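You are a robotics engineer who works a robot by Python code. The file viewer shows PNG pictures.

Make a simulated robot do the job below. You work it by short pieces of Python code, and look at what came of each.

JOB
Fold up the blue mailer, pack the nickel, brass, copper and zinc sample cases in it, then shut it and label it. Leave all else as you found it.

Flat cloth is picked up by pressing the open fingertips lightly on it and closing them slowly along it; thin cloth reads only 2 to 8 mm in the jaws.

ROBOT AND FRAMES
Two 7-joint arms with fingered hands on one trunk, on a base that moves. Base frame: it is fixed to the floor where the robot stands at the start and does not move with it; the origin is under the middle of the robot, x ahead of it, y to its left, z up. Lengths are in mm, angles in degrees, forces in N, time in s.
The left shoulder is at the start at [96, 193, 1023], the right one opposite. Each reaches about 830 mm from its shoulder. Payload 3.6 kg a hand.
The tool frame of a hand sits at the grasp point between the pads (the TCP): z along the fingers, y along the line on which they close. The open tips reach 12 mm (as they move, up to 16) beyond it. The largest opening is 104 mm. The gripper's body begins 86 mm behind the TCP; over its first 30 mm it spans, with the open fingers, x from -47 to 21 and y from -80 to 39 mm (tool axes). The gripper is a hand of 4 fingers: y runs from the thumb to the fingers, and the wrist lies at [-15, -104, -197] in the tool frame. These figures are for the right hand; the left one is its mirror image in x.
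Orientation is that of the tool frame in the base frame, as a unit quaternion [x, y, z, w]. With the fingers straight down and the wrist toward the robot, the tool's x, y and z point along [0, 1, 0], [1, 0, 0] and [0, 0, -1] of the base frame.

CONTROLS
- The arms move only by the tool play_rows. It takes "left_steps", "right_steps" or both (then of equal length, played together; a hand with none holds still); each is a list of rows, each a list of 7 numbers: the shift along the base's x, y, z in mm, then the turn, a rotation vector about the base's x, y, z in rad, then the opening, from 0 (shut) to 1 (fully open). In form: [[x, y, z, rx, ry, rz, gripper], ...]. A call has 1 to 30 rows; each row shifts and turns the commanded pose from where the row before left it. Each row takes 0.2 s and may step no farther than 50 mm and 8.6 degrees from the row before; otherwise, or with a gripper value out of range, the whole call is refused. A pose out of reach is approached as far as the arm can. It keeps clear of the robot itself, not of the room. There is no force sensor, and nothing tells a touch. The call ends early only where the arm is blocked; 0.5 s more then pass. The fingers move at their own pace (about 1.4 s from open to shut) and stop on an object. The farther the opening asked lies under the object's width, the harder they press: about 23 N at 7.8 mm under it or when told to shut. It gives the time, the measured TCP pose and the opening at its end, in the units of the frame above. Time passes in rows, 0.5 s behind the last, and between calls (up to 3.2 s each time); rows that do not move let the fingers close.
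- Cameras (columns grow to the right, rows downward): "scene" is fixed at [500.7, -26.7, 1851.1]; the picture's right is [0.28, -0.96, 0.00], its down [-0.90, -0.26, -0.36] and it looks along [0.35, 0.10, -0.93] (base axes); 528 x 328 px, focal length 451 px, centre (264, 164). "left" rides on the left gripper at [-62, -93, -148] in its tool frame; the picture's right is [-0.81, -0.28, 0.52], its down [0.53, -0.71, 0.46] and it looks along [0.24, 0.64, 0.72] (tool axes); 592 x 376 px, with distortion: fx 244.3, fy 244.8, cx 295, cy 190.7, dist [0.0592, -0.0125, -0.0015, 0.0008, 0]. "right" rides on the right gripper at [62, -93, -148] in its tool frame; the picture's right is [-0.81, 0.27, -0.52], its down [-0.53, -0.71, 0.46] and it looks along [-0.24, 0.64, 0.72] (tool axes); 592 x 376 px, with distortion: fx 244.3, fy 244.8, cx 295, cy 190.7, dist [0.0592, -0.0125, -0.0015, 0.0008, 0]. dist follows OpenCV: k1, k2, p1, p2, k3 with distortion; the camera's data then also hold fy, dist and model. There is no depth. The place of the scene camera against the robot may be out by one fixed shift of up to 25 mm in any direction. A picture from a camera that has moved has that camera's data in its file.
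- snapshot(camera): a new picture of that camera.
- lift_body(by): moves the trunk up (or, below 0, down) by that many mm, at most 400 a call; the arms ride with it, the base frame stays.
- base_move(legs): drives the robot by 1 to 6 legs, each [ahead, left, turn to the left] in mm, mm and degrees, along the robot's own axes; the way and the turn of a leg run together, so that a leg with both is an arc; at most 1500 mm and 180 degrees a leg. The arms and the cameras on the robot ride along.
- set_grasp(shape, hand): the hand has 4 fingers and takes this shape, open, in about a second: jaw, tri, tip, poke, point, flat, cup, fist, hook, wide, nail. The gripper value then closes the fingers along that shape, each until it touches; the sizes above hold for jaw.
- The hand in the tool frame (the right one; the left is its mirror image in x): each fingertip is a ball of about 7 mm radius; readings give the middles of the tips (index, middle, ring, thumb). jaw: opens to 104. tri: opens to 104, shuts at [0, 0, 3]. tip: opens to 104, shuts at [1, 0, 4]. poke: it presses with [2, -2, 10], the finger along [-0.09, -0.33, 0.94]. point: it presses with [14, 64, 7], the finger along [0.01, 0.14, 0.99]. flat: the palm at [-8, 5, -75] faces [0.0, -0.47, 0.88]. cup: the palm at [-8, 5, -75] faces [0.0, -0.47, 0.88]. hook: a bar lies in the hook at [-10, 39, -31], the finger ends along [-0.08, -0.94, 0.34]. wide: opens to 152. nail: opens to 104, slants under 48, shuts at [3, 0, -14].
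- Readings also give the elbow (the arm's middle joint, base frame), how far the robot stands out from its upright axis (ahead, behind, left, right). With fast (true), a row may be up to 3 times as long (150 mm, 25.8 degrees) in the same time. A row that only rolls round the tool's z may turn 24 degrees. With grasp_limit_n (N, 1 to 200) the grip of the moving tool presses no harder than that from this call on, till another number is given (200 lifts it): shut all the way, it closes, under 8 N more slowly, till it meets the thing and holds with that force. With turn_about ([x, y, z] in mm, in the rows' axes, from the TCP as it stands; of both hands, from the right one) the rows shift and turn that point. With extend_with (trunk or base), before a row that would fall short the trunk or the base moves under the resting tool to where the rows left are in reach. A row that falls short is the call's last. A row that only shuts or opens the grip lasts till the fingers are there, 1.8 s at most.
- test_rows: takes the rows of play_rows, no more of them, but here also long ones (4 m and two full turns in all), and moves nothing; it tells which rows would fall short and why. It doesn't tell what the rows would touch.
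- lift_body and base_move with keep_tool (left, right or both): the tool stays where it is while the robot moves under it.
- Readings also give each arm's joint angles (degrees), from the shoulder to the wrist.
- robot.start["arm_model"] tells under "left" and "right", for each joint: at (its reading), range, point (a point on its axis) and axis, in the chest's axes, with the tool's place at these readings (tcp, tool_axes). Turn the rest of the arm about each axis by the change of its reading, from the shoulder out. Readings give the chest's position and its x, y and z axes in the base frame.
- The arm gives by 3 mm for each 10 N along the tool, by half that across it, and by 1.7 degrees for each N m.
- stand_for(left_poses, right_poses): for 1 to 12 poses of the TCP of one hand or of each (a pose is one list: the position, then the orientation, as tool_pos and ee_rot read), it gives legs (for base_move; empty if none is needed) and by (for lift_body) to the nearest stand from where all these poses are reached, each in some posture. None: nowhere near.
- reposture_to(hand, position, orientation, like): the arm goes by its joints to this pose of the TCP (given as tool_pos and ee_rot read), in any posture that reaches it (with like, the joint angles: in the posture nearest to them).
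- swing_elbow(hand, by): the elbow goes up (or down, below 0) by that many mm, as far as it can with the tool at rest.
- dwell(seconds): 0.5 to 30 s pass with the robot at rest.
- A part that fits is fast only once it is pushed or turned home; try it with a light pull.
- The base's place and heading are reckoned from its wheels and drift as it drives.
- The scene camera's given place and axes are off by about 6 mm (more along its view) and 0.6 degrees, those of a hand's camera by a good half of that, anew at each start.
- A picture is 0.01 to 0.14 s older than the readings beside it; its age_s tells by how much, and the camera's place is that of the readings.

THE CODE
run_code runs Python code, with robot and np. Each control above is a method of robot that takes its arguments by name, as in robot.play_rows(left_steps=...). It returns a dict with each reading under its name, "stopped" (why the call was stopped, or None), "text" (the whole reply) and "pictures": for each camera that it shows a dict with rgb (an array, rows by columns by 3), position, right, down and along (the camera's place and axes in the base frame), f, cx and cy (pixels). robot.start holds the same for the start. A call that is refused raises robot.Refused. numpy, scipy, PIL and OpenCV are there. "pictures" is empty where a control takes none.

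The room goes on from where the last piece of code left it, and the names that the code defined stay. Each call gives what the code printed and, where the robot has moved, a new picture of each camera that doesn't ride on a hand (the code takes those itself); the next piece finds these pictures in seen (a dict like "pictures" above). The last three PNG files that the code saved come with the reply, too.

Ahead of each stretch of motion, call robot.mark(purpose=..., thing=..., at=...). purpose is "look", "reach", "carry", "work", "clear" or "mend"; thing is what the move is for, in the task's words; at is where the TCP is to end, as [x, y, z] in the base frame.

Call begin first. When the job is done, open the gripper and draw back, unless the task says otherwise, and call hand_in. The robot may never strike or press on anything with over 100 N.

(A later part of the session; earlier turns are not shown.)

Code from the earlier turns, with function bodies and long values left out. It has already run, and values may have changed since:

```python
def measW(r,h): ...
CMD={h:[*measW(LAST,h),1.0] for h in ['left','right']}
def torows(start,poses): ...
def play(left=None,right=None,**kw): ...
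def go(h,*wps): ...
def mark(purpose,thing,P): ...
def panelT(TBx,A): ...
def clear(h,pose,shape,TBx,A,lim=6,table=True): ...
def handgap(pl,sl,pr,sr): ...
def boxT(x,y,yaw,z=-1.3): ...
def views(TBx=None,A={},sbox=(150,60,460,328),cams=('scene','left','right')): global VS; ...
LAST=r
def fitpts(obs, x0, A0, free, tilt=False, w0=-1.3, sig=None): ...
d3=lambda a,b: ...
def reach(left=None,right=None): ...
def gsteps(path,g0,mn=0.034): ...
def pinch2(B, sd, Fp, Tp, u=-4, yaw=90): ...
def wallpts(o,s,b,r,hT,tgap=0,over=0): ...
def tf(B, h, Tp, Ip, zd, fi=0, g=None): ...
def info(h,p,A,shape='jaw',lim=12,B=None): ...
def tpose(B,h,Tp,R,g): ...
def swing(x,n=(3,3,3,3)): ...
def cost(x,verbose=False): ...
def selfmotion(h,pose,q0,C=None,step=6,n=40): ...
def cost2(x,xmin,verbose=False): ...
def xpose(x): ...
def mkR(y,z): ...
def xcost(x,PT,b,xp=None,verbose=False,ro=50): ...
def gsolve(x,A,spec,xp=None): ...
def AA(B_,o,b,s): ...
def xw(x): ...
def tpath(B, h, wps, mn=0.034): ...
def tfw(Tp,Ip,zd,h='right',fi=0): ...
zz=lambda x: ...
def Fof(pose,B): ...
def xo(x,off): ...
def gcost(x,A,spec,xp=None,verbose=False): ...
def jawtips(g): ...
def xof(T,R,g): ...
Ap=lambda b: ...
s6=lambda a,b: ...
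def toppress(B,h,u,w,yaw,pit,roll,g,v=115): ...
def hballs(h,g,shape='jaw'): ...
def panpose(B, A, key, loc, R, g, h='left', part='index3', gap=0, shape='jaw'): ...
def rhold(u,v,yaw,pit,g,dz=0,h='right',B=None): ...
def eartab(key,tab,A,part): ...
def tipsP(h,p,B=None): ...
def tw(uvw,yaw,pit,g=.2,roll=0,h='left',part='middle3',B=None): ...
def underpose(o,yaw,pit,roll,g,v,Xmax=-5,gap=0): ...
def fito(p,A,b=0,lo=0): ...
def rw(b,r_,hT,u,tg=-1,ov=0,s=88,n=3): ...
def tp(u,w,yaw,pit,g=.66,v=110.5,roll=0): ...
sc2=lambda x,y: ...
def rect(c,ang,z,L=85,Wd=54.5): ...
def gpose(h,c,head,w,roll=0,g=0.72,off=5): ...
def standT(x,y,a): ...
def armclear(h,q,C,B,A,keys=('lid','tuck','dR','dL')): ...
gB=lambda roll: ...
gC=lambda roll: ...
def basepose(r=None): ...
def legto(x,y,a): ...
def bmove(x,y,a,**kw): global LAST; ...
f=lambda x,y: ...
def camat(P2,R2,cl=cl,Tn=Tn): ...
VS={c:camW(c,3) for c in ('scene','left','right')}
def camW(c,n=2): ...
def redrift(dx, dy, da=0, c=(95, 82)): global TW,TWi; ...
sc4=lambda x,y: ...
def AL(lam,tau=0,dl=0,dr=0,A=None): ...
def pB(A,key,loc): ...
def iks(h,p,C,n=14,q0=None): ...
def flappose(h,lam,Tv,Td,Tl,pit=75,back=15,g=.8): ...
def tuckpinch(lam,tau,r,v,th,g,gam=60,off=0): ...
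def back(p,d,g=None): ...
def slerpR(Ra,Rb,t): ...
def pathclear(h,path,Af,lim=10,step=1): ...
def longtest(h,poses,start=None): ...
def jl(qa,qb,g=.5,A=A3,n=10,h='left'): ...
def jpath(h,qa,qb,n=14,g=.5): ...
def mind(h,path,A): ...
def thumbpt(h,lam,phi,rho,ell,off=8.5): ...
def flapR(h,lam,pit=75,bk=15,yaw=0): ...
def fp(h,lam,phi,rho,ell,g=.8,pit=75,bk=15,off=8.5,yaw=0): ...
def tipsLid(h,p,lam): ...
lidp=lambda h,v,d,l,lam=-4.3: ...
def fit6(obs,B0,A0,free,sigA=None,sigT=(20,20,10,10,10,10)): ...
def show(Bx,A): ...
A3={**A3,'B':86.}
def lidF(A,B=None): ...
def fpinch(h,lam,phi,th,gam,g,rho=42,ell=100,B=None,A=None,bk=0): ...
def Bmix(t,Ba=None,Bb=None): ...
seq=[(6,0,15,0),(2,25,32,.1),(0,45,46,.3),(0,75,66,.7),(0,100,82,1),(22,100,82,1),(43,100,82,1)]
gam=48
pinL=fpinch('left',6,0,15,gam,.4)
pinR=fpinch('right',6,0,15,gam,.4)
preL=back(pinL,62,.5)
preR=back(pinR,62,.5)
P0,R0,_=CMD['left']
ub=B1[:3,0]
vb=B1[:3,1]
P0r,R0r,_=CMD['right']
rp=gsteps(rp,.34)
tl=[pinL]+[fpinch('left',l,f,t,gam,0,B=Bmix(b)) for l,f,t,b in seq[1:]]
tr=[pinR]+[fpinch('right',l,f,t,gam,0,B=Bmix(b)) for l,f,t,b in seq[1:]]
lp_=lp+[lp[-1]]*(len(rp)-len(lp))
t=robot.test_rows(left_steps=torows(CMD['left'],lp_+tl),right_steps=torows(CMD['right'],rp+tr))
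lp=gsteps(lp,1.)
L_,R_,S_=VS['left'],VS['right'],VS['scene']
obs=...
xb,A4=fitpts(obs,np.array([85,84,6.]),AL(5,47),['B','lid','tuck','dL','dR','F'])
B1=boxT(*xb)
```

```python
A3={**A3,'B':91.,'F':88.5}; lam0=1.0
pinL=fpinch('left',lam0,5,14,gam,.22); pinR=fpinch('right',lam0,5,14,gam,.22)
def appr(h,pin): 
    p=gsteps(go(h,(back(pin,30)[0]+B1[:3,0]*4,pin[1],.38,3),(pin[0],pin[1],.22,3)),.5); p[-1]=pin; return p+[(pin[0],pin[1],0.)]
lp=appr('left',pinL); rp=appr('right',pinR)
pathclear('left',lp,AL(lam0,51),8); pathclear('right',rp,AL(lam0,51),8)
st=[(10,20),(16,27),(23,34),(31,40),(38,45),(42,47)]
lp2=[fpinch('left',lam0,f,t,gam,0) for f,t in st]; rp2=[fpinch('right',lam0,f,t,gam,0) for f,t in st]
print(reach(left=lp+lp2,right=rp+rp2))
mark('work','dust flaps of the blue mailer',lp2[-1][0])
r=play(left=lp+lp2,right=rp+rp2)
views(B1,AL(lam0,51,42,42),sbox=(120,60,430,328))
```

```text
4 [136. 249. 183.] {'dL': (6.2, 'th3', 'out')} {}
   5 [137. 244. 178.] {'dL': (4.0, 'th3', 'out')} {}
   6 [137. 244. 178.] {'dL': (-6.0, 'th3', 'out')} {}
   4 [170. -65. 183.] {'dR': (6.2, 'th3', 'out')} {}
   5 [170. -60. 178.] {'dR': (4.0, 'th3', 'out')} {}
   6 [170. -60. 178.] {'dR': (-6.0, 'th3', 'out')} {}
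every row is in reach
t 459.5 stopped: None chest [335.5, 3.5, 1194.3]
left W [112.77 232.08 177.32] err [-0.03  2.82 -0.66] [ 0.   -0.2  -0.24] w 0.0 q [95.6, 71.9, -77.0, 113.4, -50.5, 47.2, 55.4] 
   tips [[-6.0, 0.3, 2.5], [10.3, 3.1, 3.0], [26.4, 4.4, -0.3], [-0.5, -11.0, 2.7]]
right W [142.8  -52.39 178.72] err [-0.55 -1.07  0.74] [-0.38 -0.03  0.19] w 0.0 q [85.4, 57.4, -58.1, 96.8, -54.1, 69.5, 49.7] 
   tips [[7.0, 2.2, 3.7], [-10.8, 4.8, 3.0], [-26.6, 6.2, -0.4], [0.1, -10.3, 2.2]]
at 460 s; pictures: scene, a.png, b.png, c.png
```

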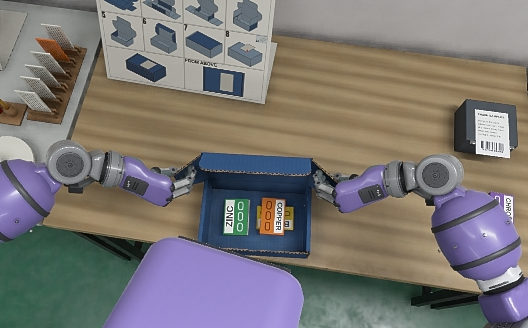

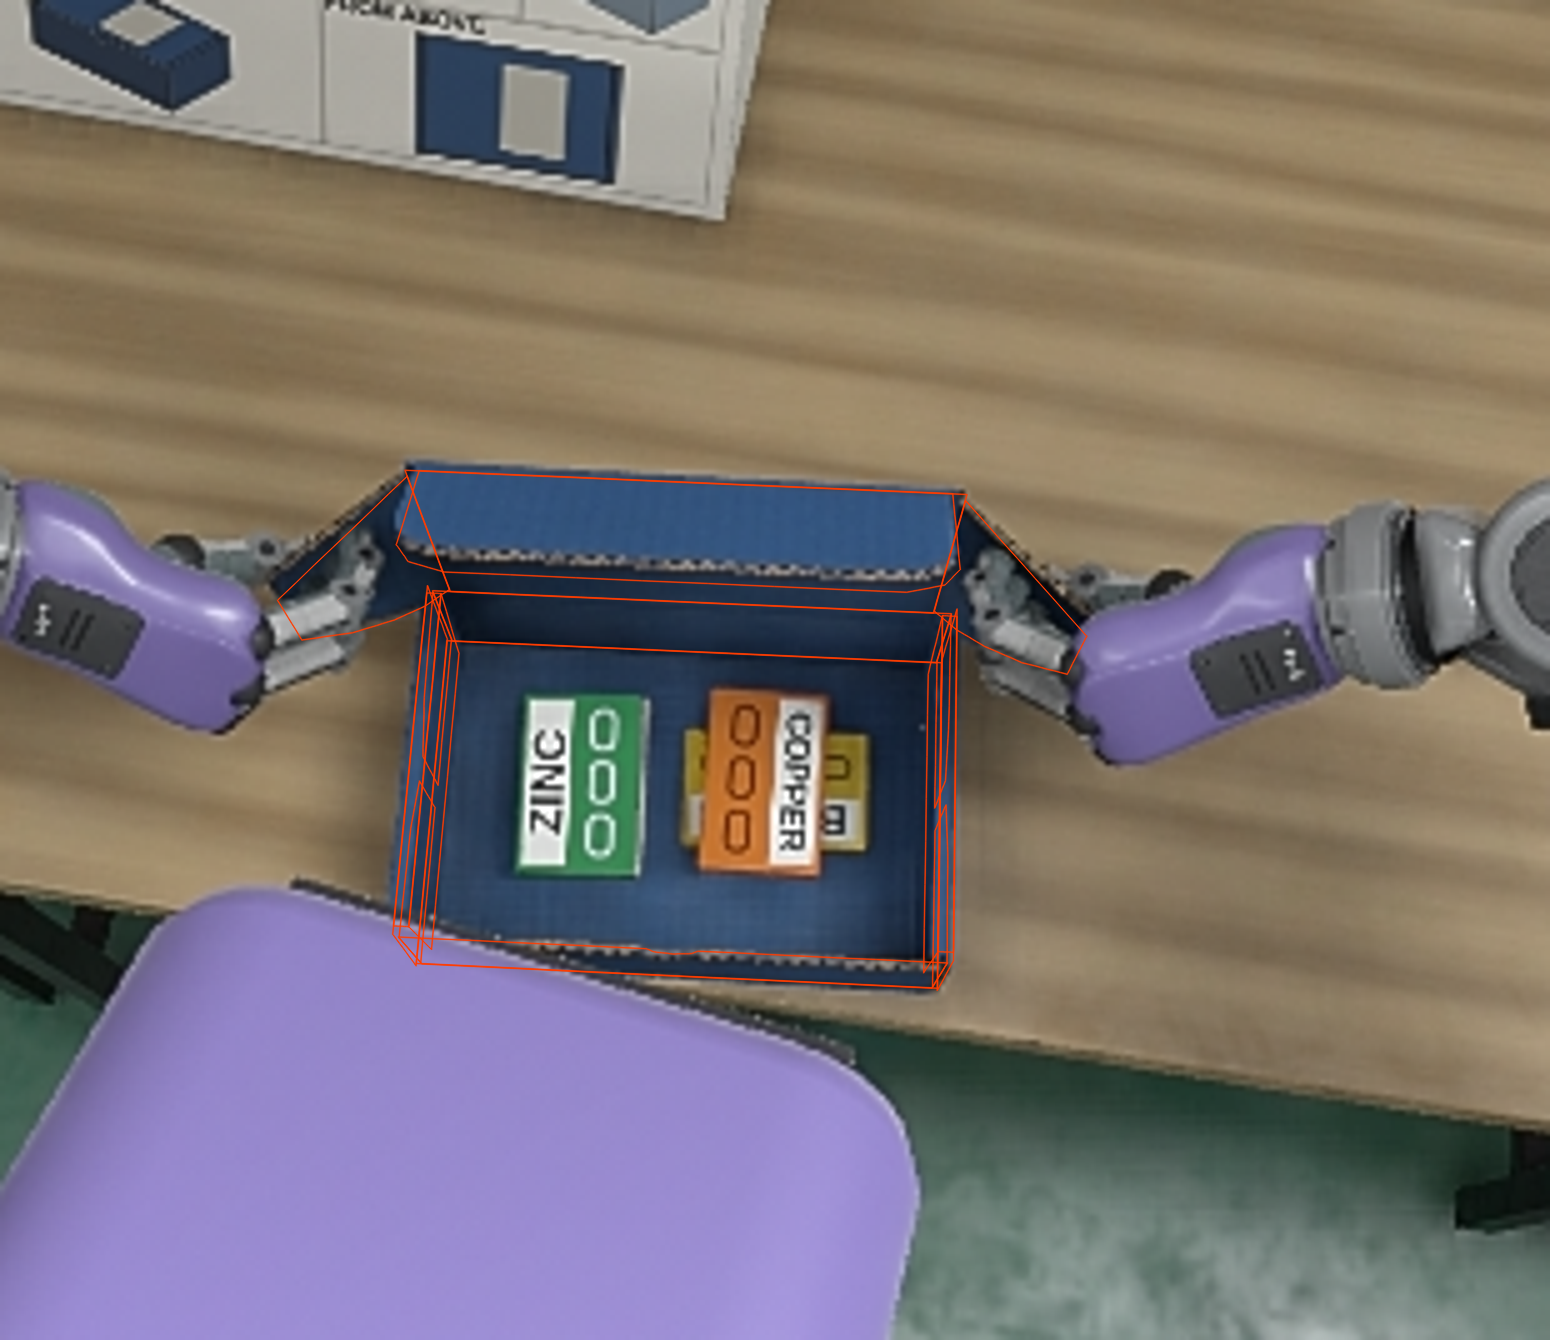

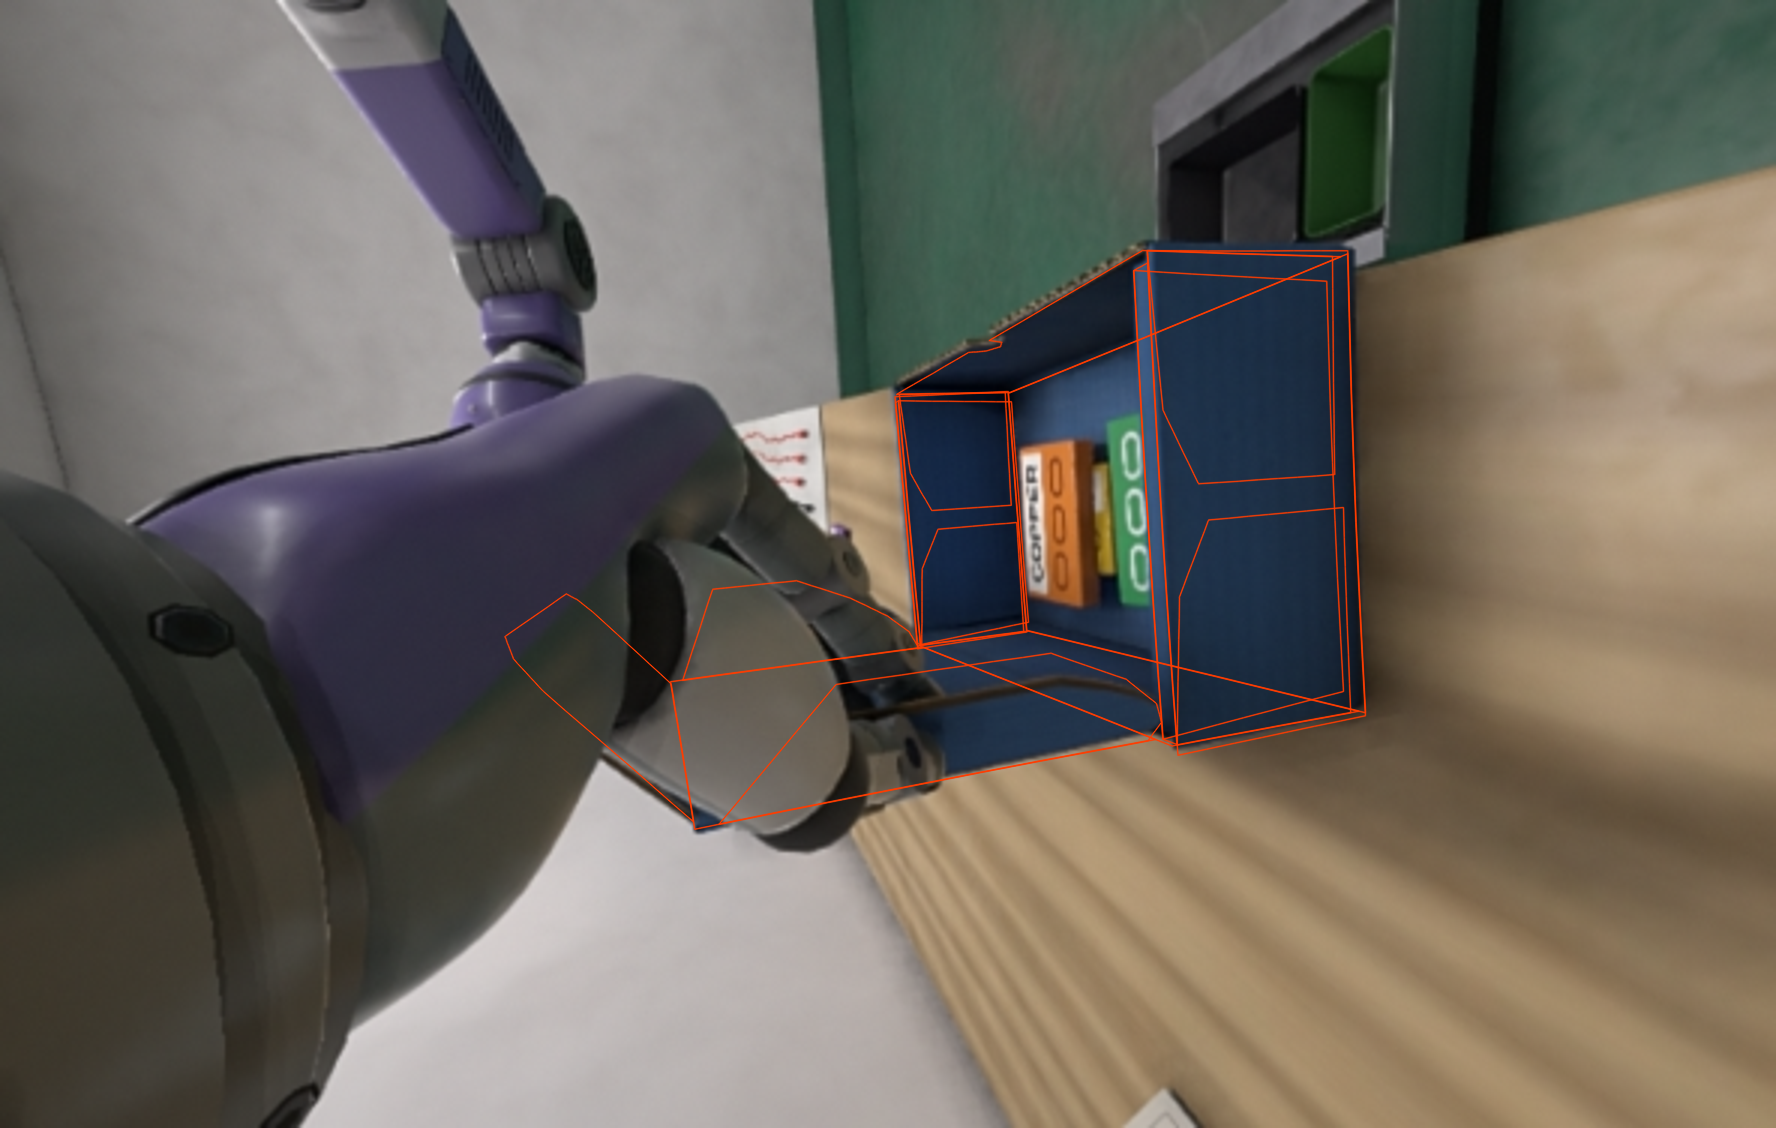

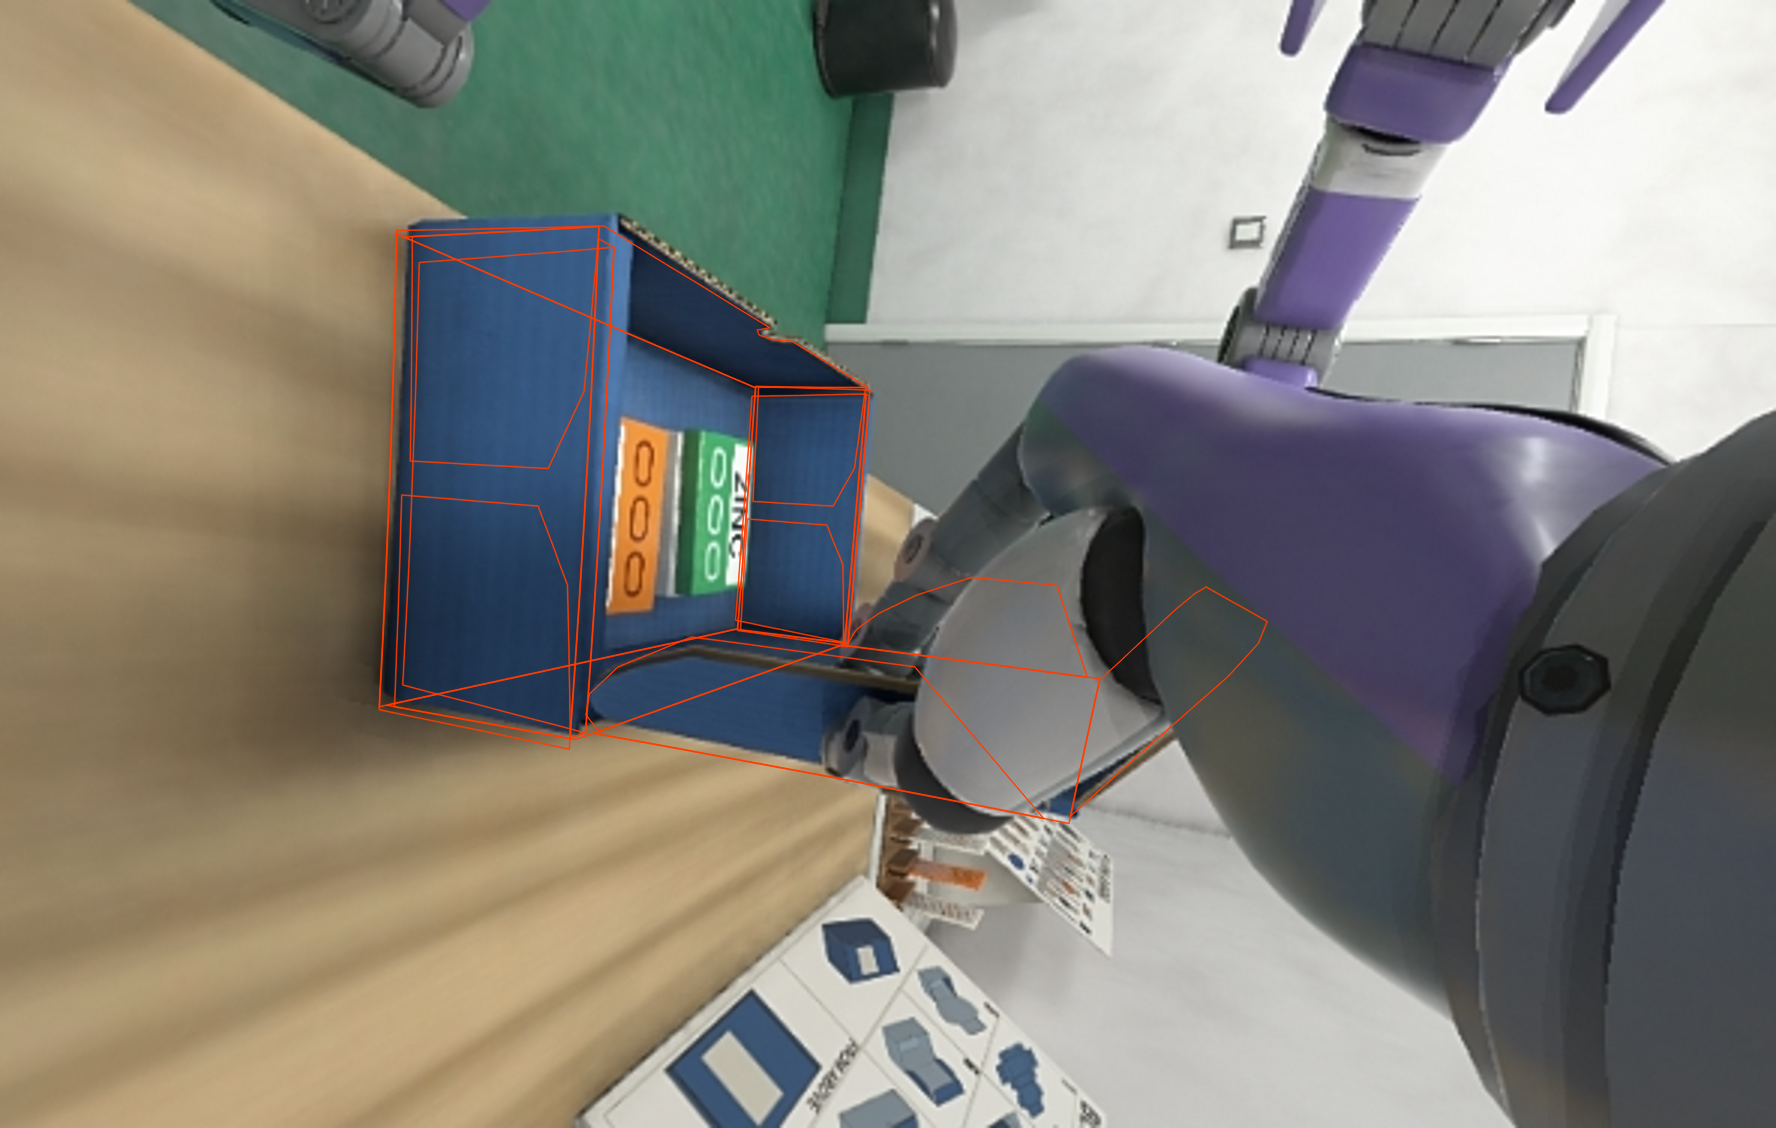

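```python
Bend=boxT(104,85,0.7)
st=[(46,50,.02),(52,54,.07),(59,59,.16),(66,64,.28),(73,68,.42),(80,72,.56),(86,76,.7),(92,79,.82),(97,82,.92),(101,84,.98),(103,85,1.)]
lp=[fpinch('left',lam0,f,t,gam,0,B=Bmix(b)) for f,t,b in st]; rp=[fpinch('right',lam0,f,t,gam,0,B=Bmix(b)) for f,t,b in st]
print(clear('left',lp[-1],'jaw',Bend,AL(lam0,51,100,100),lim=20),handgap(lp[-1],'jaw',rp[-1],'jaw'))
print(reach(left=lp+[fpinch('left',l,103,85,gam,0,B=Bend) for l in (10,20,30,43)],right=rp+[fpinch('right',l,103,85,gam,0,B=Bend) for l in (10,20,30,43)]))
mark('work','dust flaps of the blue mailer',lp[-1][0])
r=play(left=lp,right=rp)
views(Bend,AL(lam0,51,98,98),sbox=(120,60,430,328))
```

```text
{'lid': (17.8, 'ring3', 'in'), 'tuck': (18.7, 'ring1', 'in'), 'dL': (-4.4, 'th3', 'out')} (103.4, 'middle1', 'middle1')
every row is in reach
t 462.0 stopped: None chest [335.6, 3.3, 1194.1]
left W [133.13 184.96 178.12] err [-0.47  0.81  0.37] [0.18 0.26 0.08] w 0.0 q [98.2, 65.8, -82.5, 131.3, -127.4, 33.5, 148.1] 
   tips [[-6.2, 2.0, 4.3], [9.8, 2.2, 2.1], [26.5, 0.5, -1.8], [-0.6, -10.6, 2.0]]
right W [136.64 -13.58 178.12] err [ 0.63 -0.19  0.37] [0.22 0.   0.01] w 0.0 q [84.6, 63.2, -66.8, 129.6, -121.1, 37.4, 137.3] 
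   tips [[7.3, 3.1, 3.7], [-12.2, 3.3, 2.8], [-26.9, 3.1, -1.2], [0.7, -8.8, 2.4]]
at 462 s; pictures: scene, a.png, b.png, c.png
```

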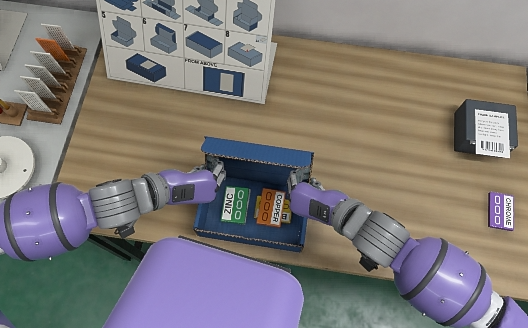

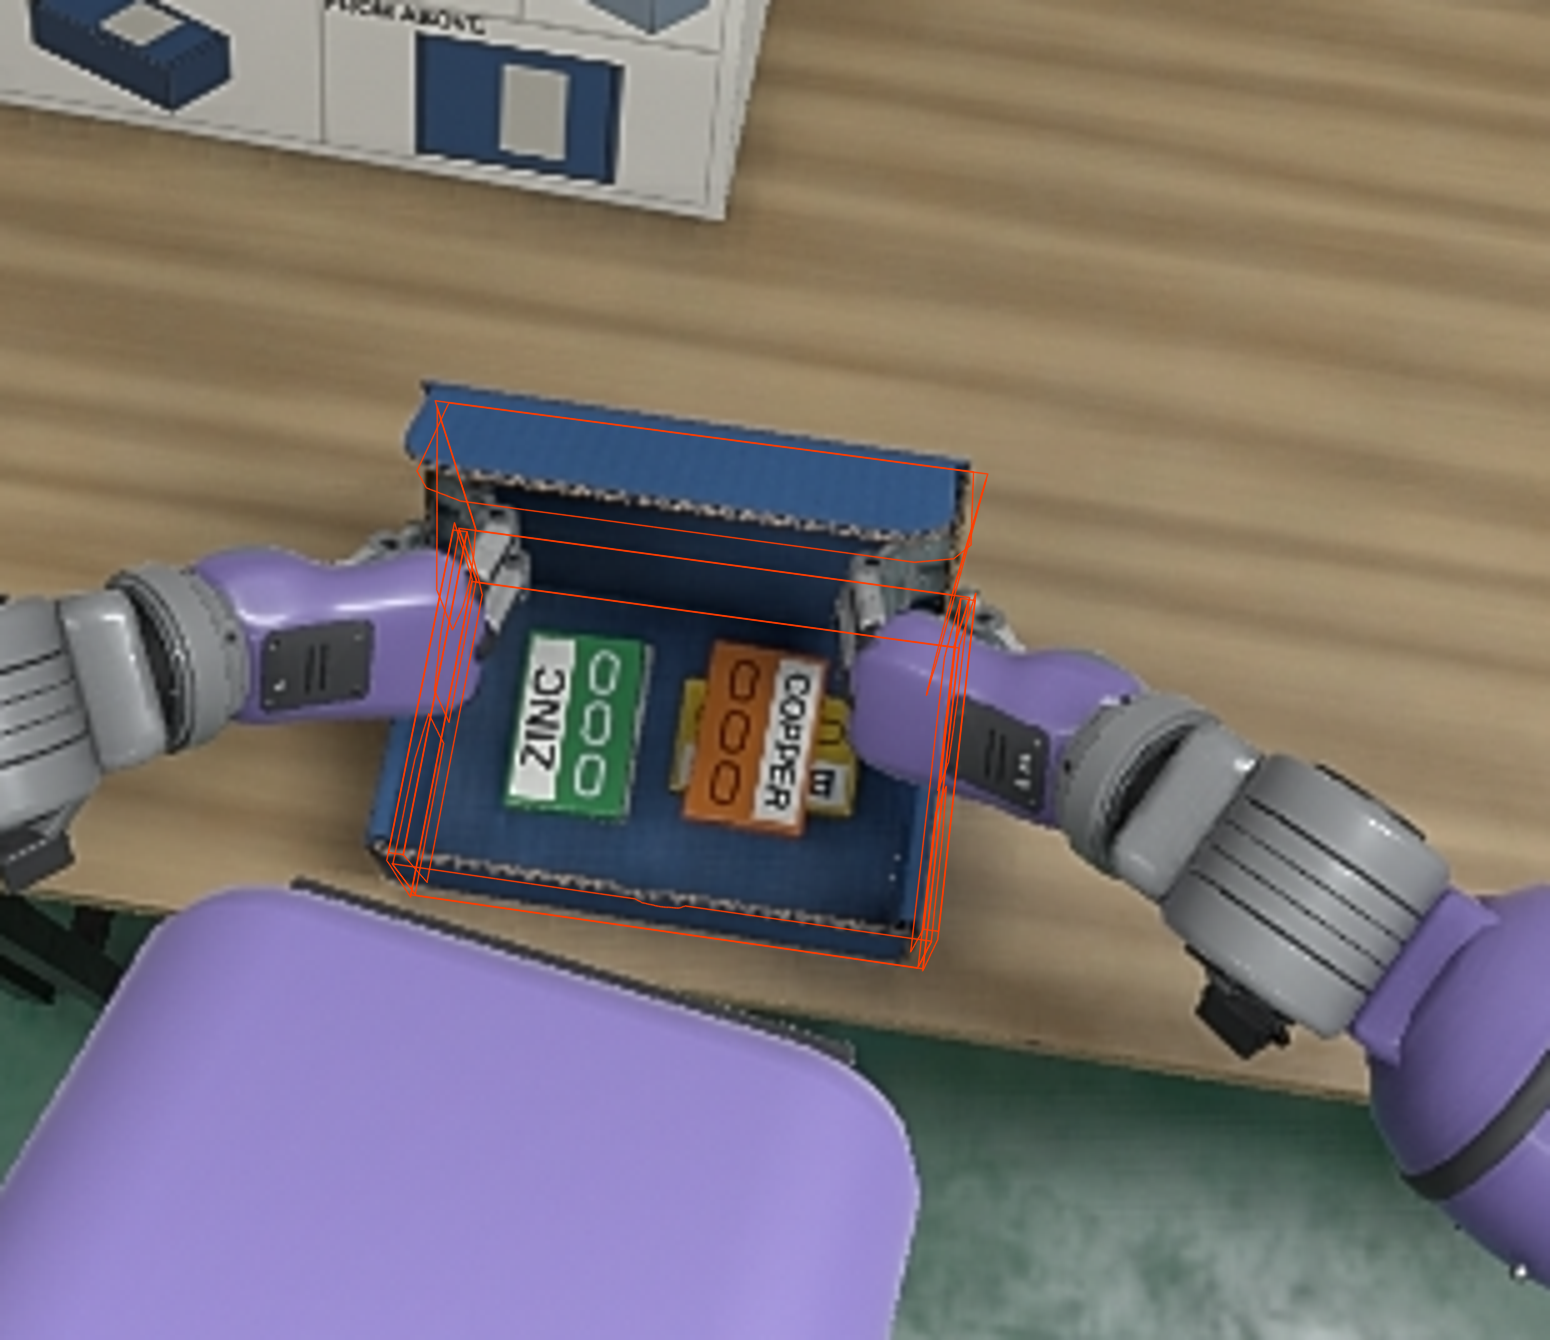

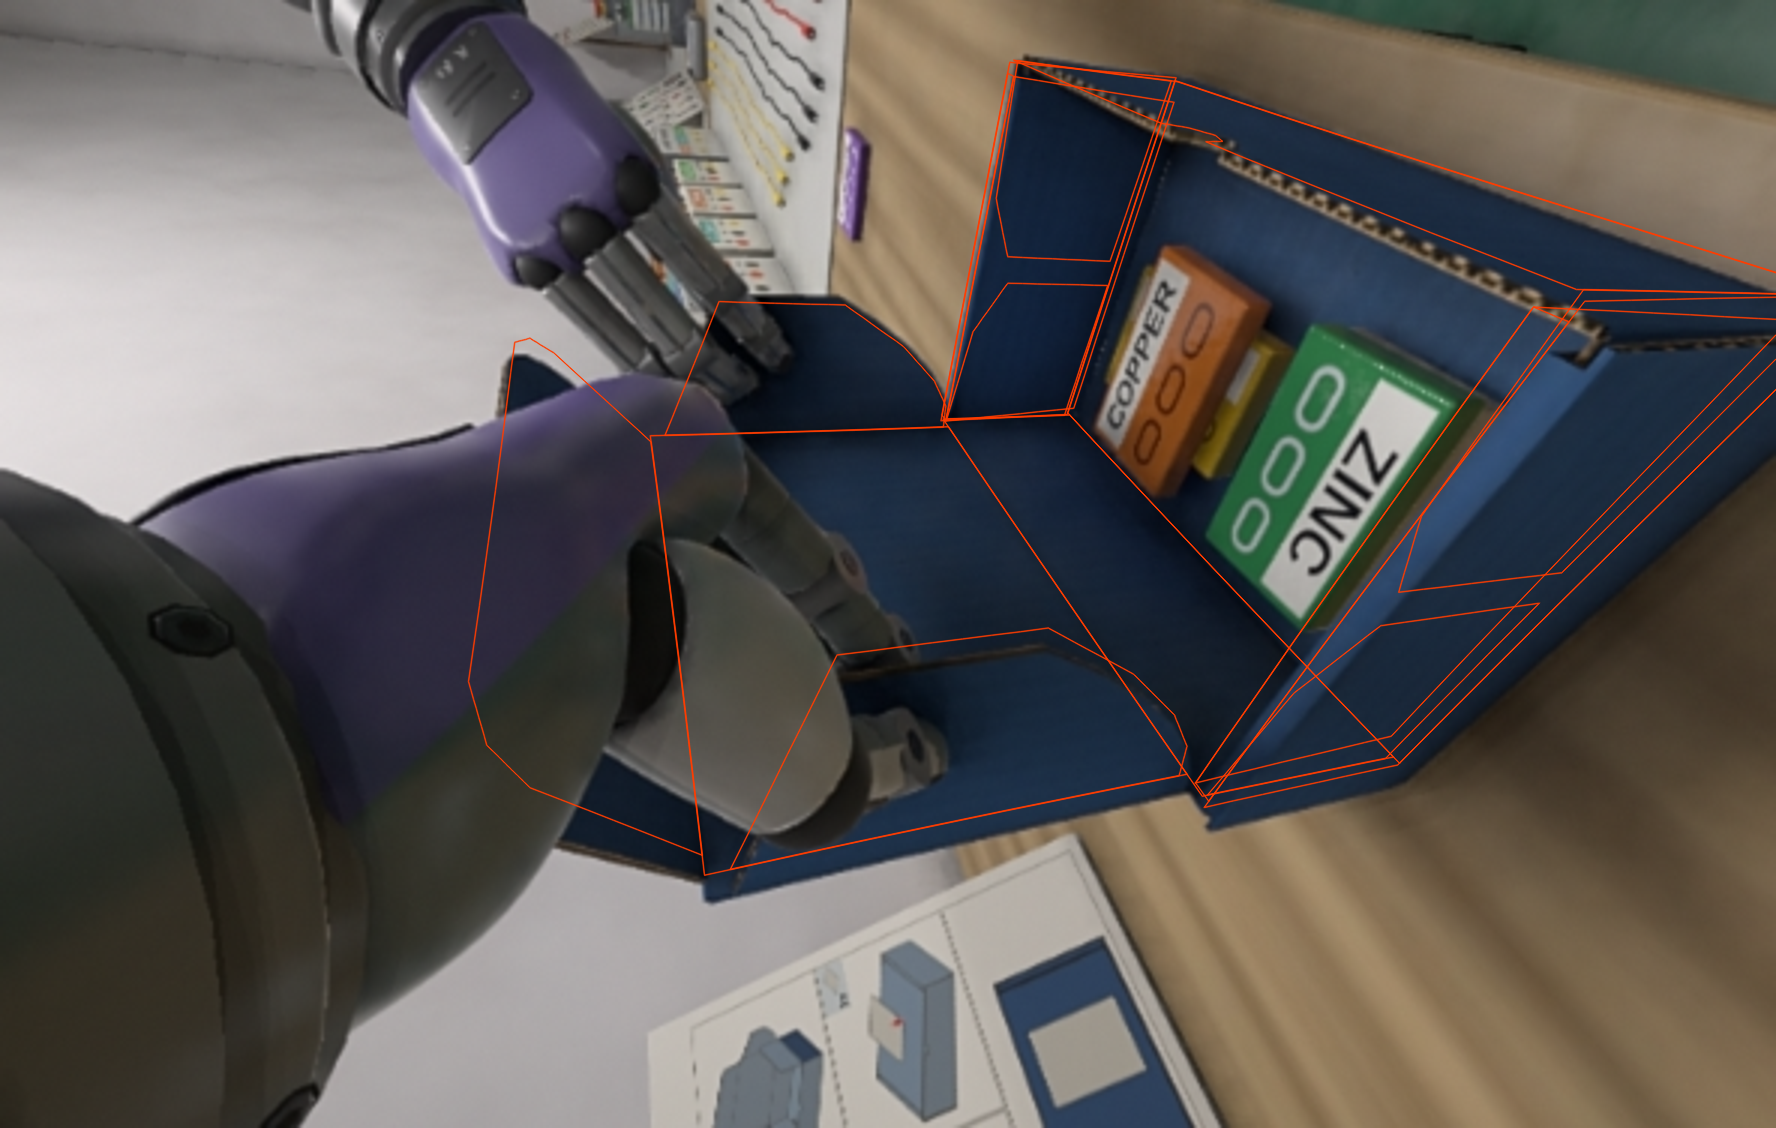

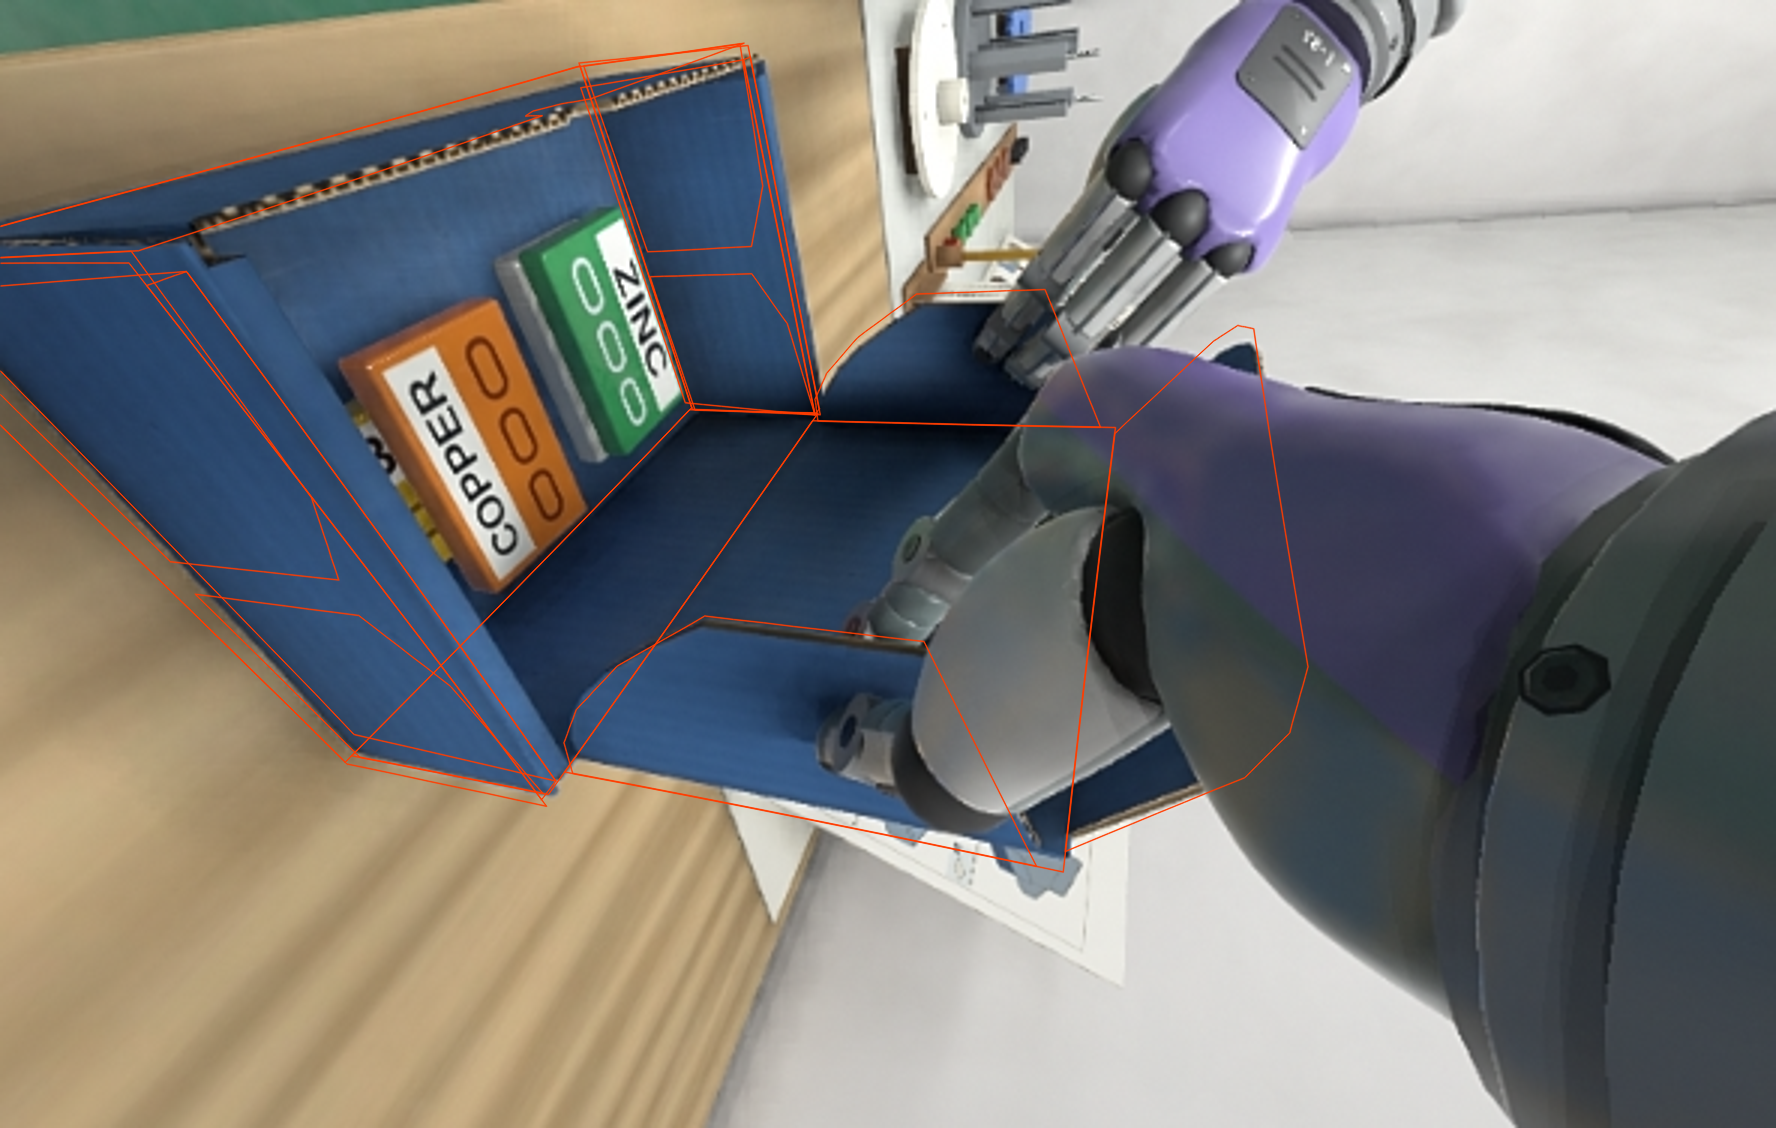

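```python
L_,R_,S_=VS['left'],VS['right'],VS['scene']
obs=[(S_,'F',(-154.7,-116.5,0),sc2(916,931)),(S_,'F',(-154.7,116.5,0),sc2(372,846)),(S_,'lid',(305.5,-108.5,0),sc2(971,463)),(S_,'lid',(305.5,108.5,0),sc2(422,383)),(S_,'tuck',(377,-83,0),sc2(895,537)),(S_,'tuck',(377,83,0),sc2(447,470)),(S_,'F',(-143.5,0,0),sc2(645,897)),
(L_,'F',(-154.7,116.5,0),d3(1600,331)),(L_,'F',(-154.7,-116.5,0),d3(1023,60)),(L_,'oL',(78.5,119,-1.5),d3(1402,785)),(L_,'oL',(78.5,196.5,-1.5),d3(1209,829)),(L_,'lid',(305.5,108.5,-1),d3(706,902)),(L_,'dL',(221,176,0),d3(1043,648)),(L_,'dR',(221,-176,0),d3(842,297)),(L_,'F',(-154.7,11,0),d3(1222,153)),
(R_,'F',(-154.7,-116.5,0),d3(193,226)),(R_,'F',(-154.7,116.5,0),d3(756,58)),(R_,'oR',(78.5,-119,-1.5),d3(350,752)),(R_,'oR',(78.5,-196.5,-1.5),d3(556,797)),(R_,'lid',(305.5,-108.5,-1),d3(1069,856)),(R_,'dR',(221,-176,0),d3(706,622)),(R_,'dL',(221,176,0),d3(917,305)),(R_,'F',(-154.7,-11,0),d3(570,114))]
Bt,A4=fit6(obs,boxT(106,91,0),AL(0,50,98,98),['B','lid','tuck','dL','dR','F'],{'B':3,'F':3})
show(Bt,A4)
T=panelT(Bt,A4)
for h,k in (('left','dL'),('right','dR')):
    P,R=measW(LAST,h); t=np.array(LAST[h+'_fingertips'])@R.T+P; q=(t-T[k][:3,3])@T[k][:3,:3]; q[:,0]-=155; q[:,1]=np.abs(q[:,1])-108.5; print(h,q.round(1).tolist())
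```

```text
d [-1.1 -0.2  1.1 -0.3  0.3 -0.7] {'B': 90.6, 'lid': 0.3, 'tuck': 45.7, 'dL': 102.1, 'dR': 90.3, 'F': 88.6} lam 1.0 res [-0.8, 1.8, 0.6, 0.9, 0.6, 1.4, 0.5, 0.6, 0.7, 0.4, -0.4, -0.3, -0.5, 0.6, -0.1, 1.0, -1.7, -0.4, 0.6, -0.1, 0.3, 0.8, 0.3, 1.5, -0.0, -0.1, -0.7, 1.0, -1.9, 1.2, -0.8, -0.0, 0.2, -1.5, 0.8, 0.8, -0.8, -0.5, 0.3, -0.1, -0.5, -0.2, 0.8, 0.0, -1.0, 0.0]
 base corners [[26.0, -27.3, 0.9], [181.0, -29.1, 0.0], [183.8, 208.9, -1.3], [28.8, 210.7, -0.5]]
left [[94.9, 52.3, 6.0], [108.2, 43.7, 8.8], [123.3, 35.3, 9.5], [100.7, 46.9, -5.5]]
right [[93.3, 45.4, 6.2], [108.5, 33.2, 7.7], [122.1, 26.5, 8.1], [99.0, 40.6, -5.3]]
at 462 s; pictures: a.png, b.png, c.png
```

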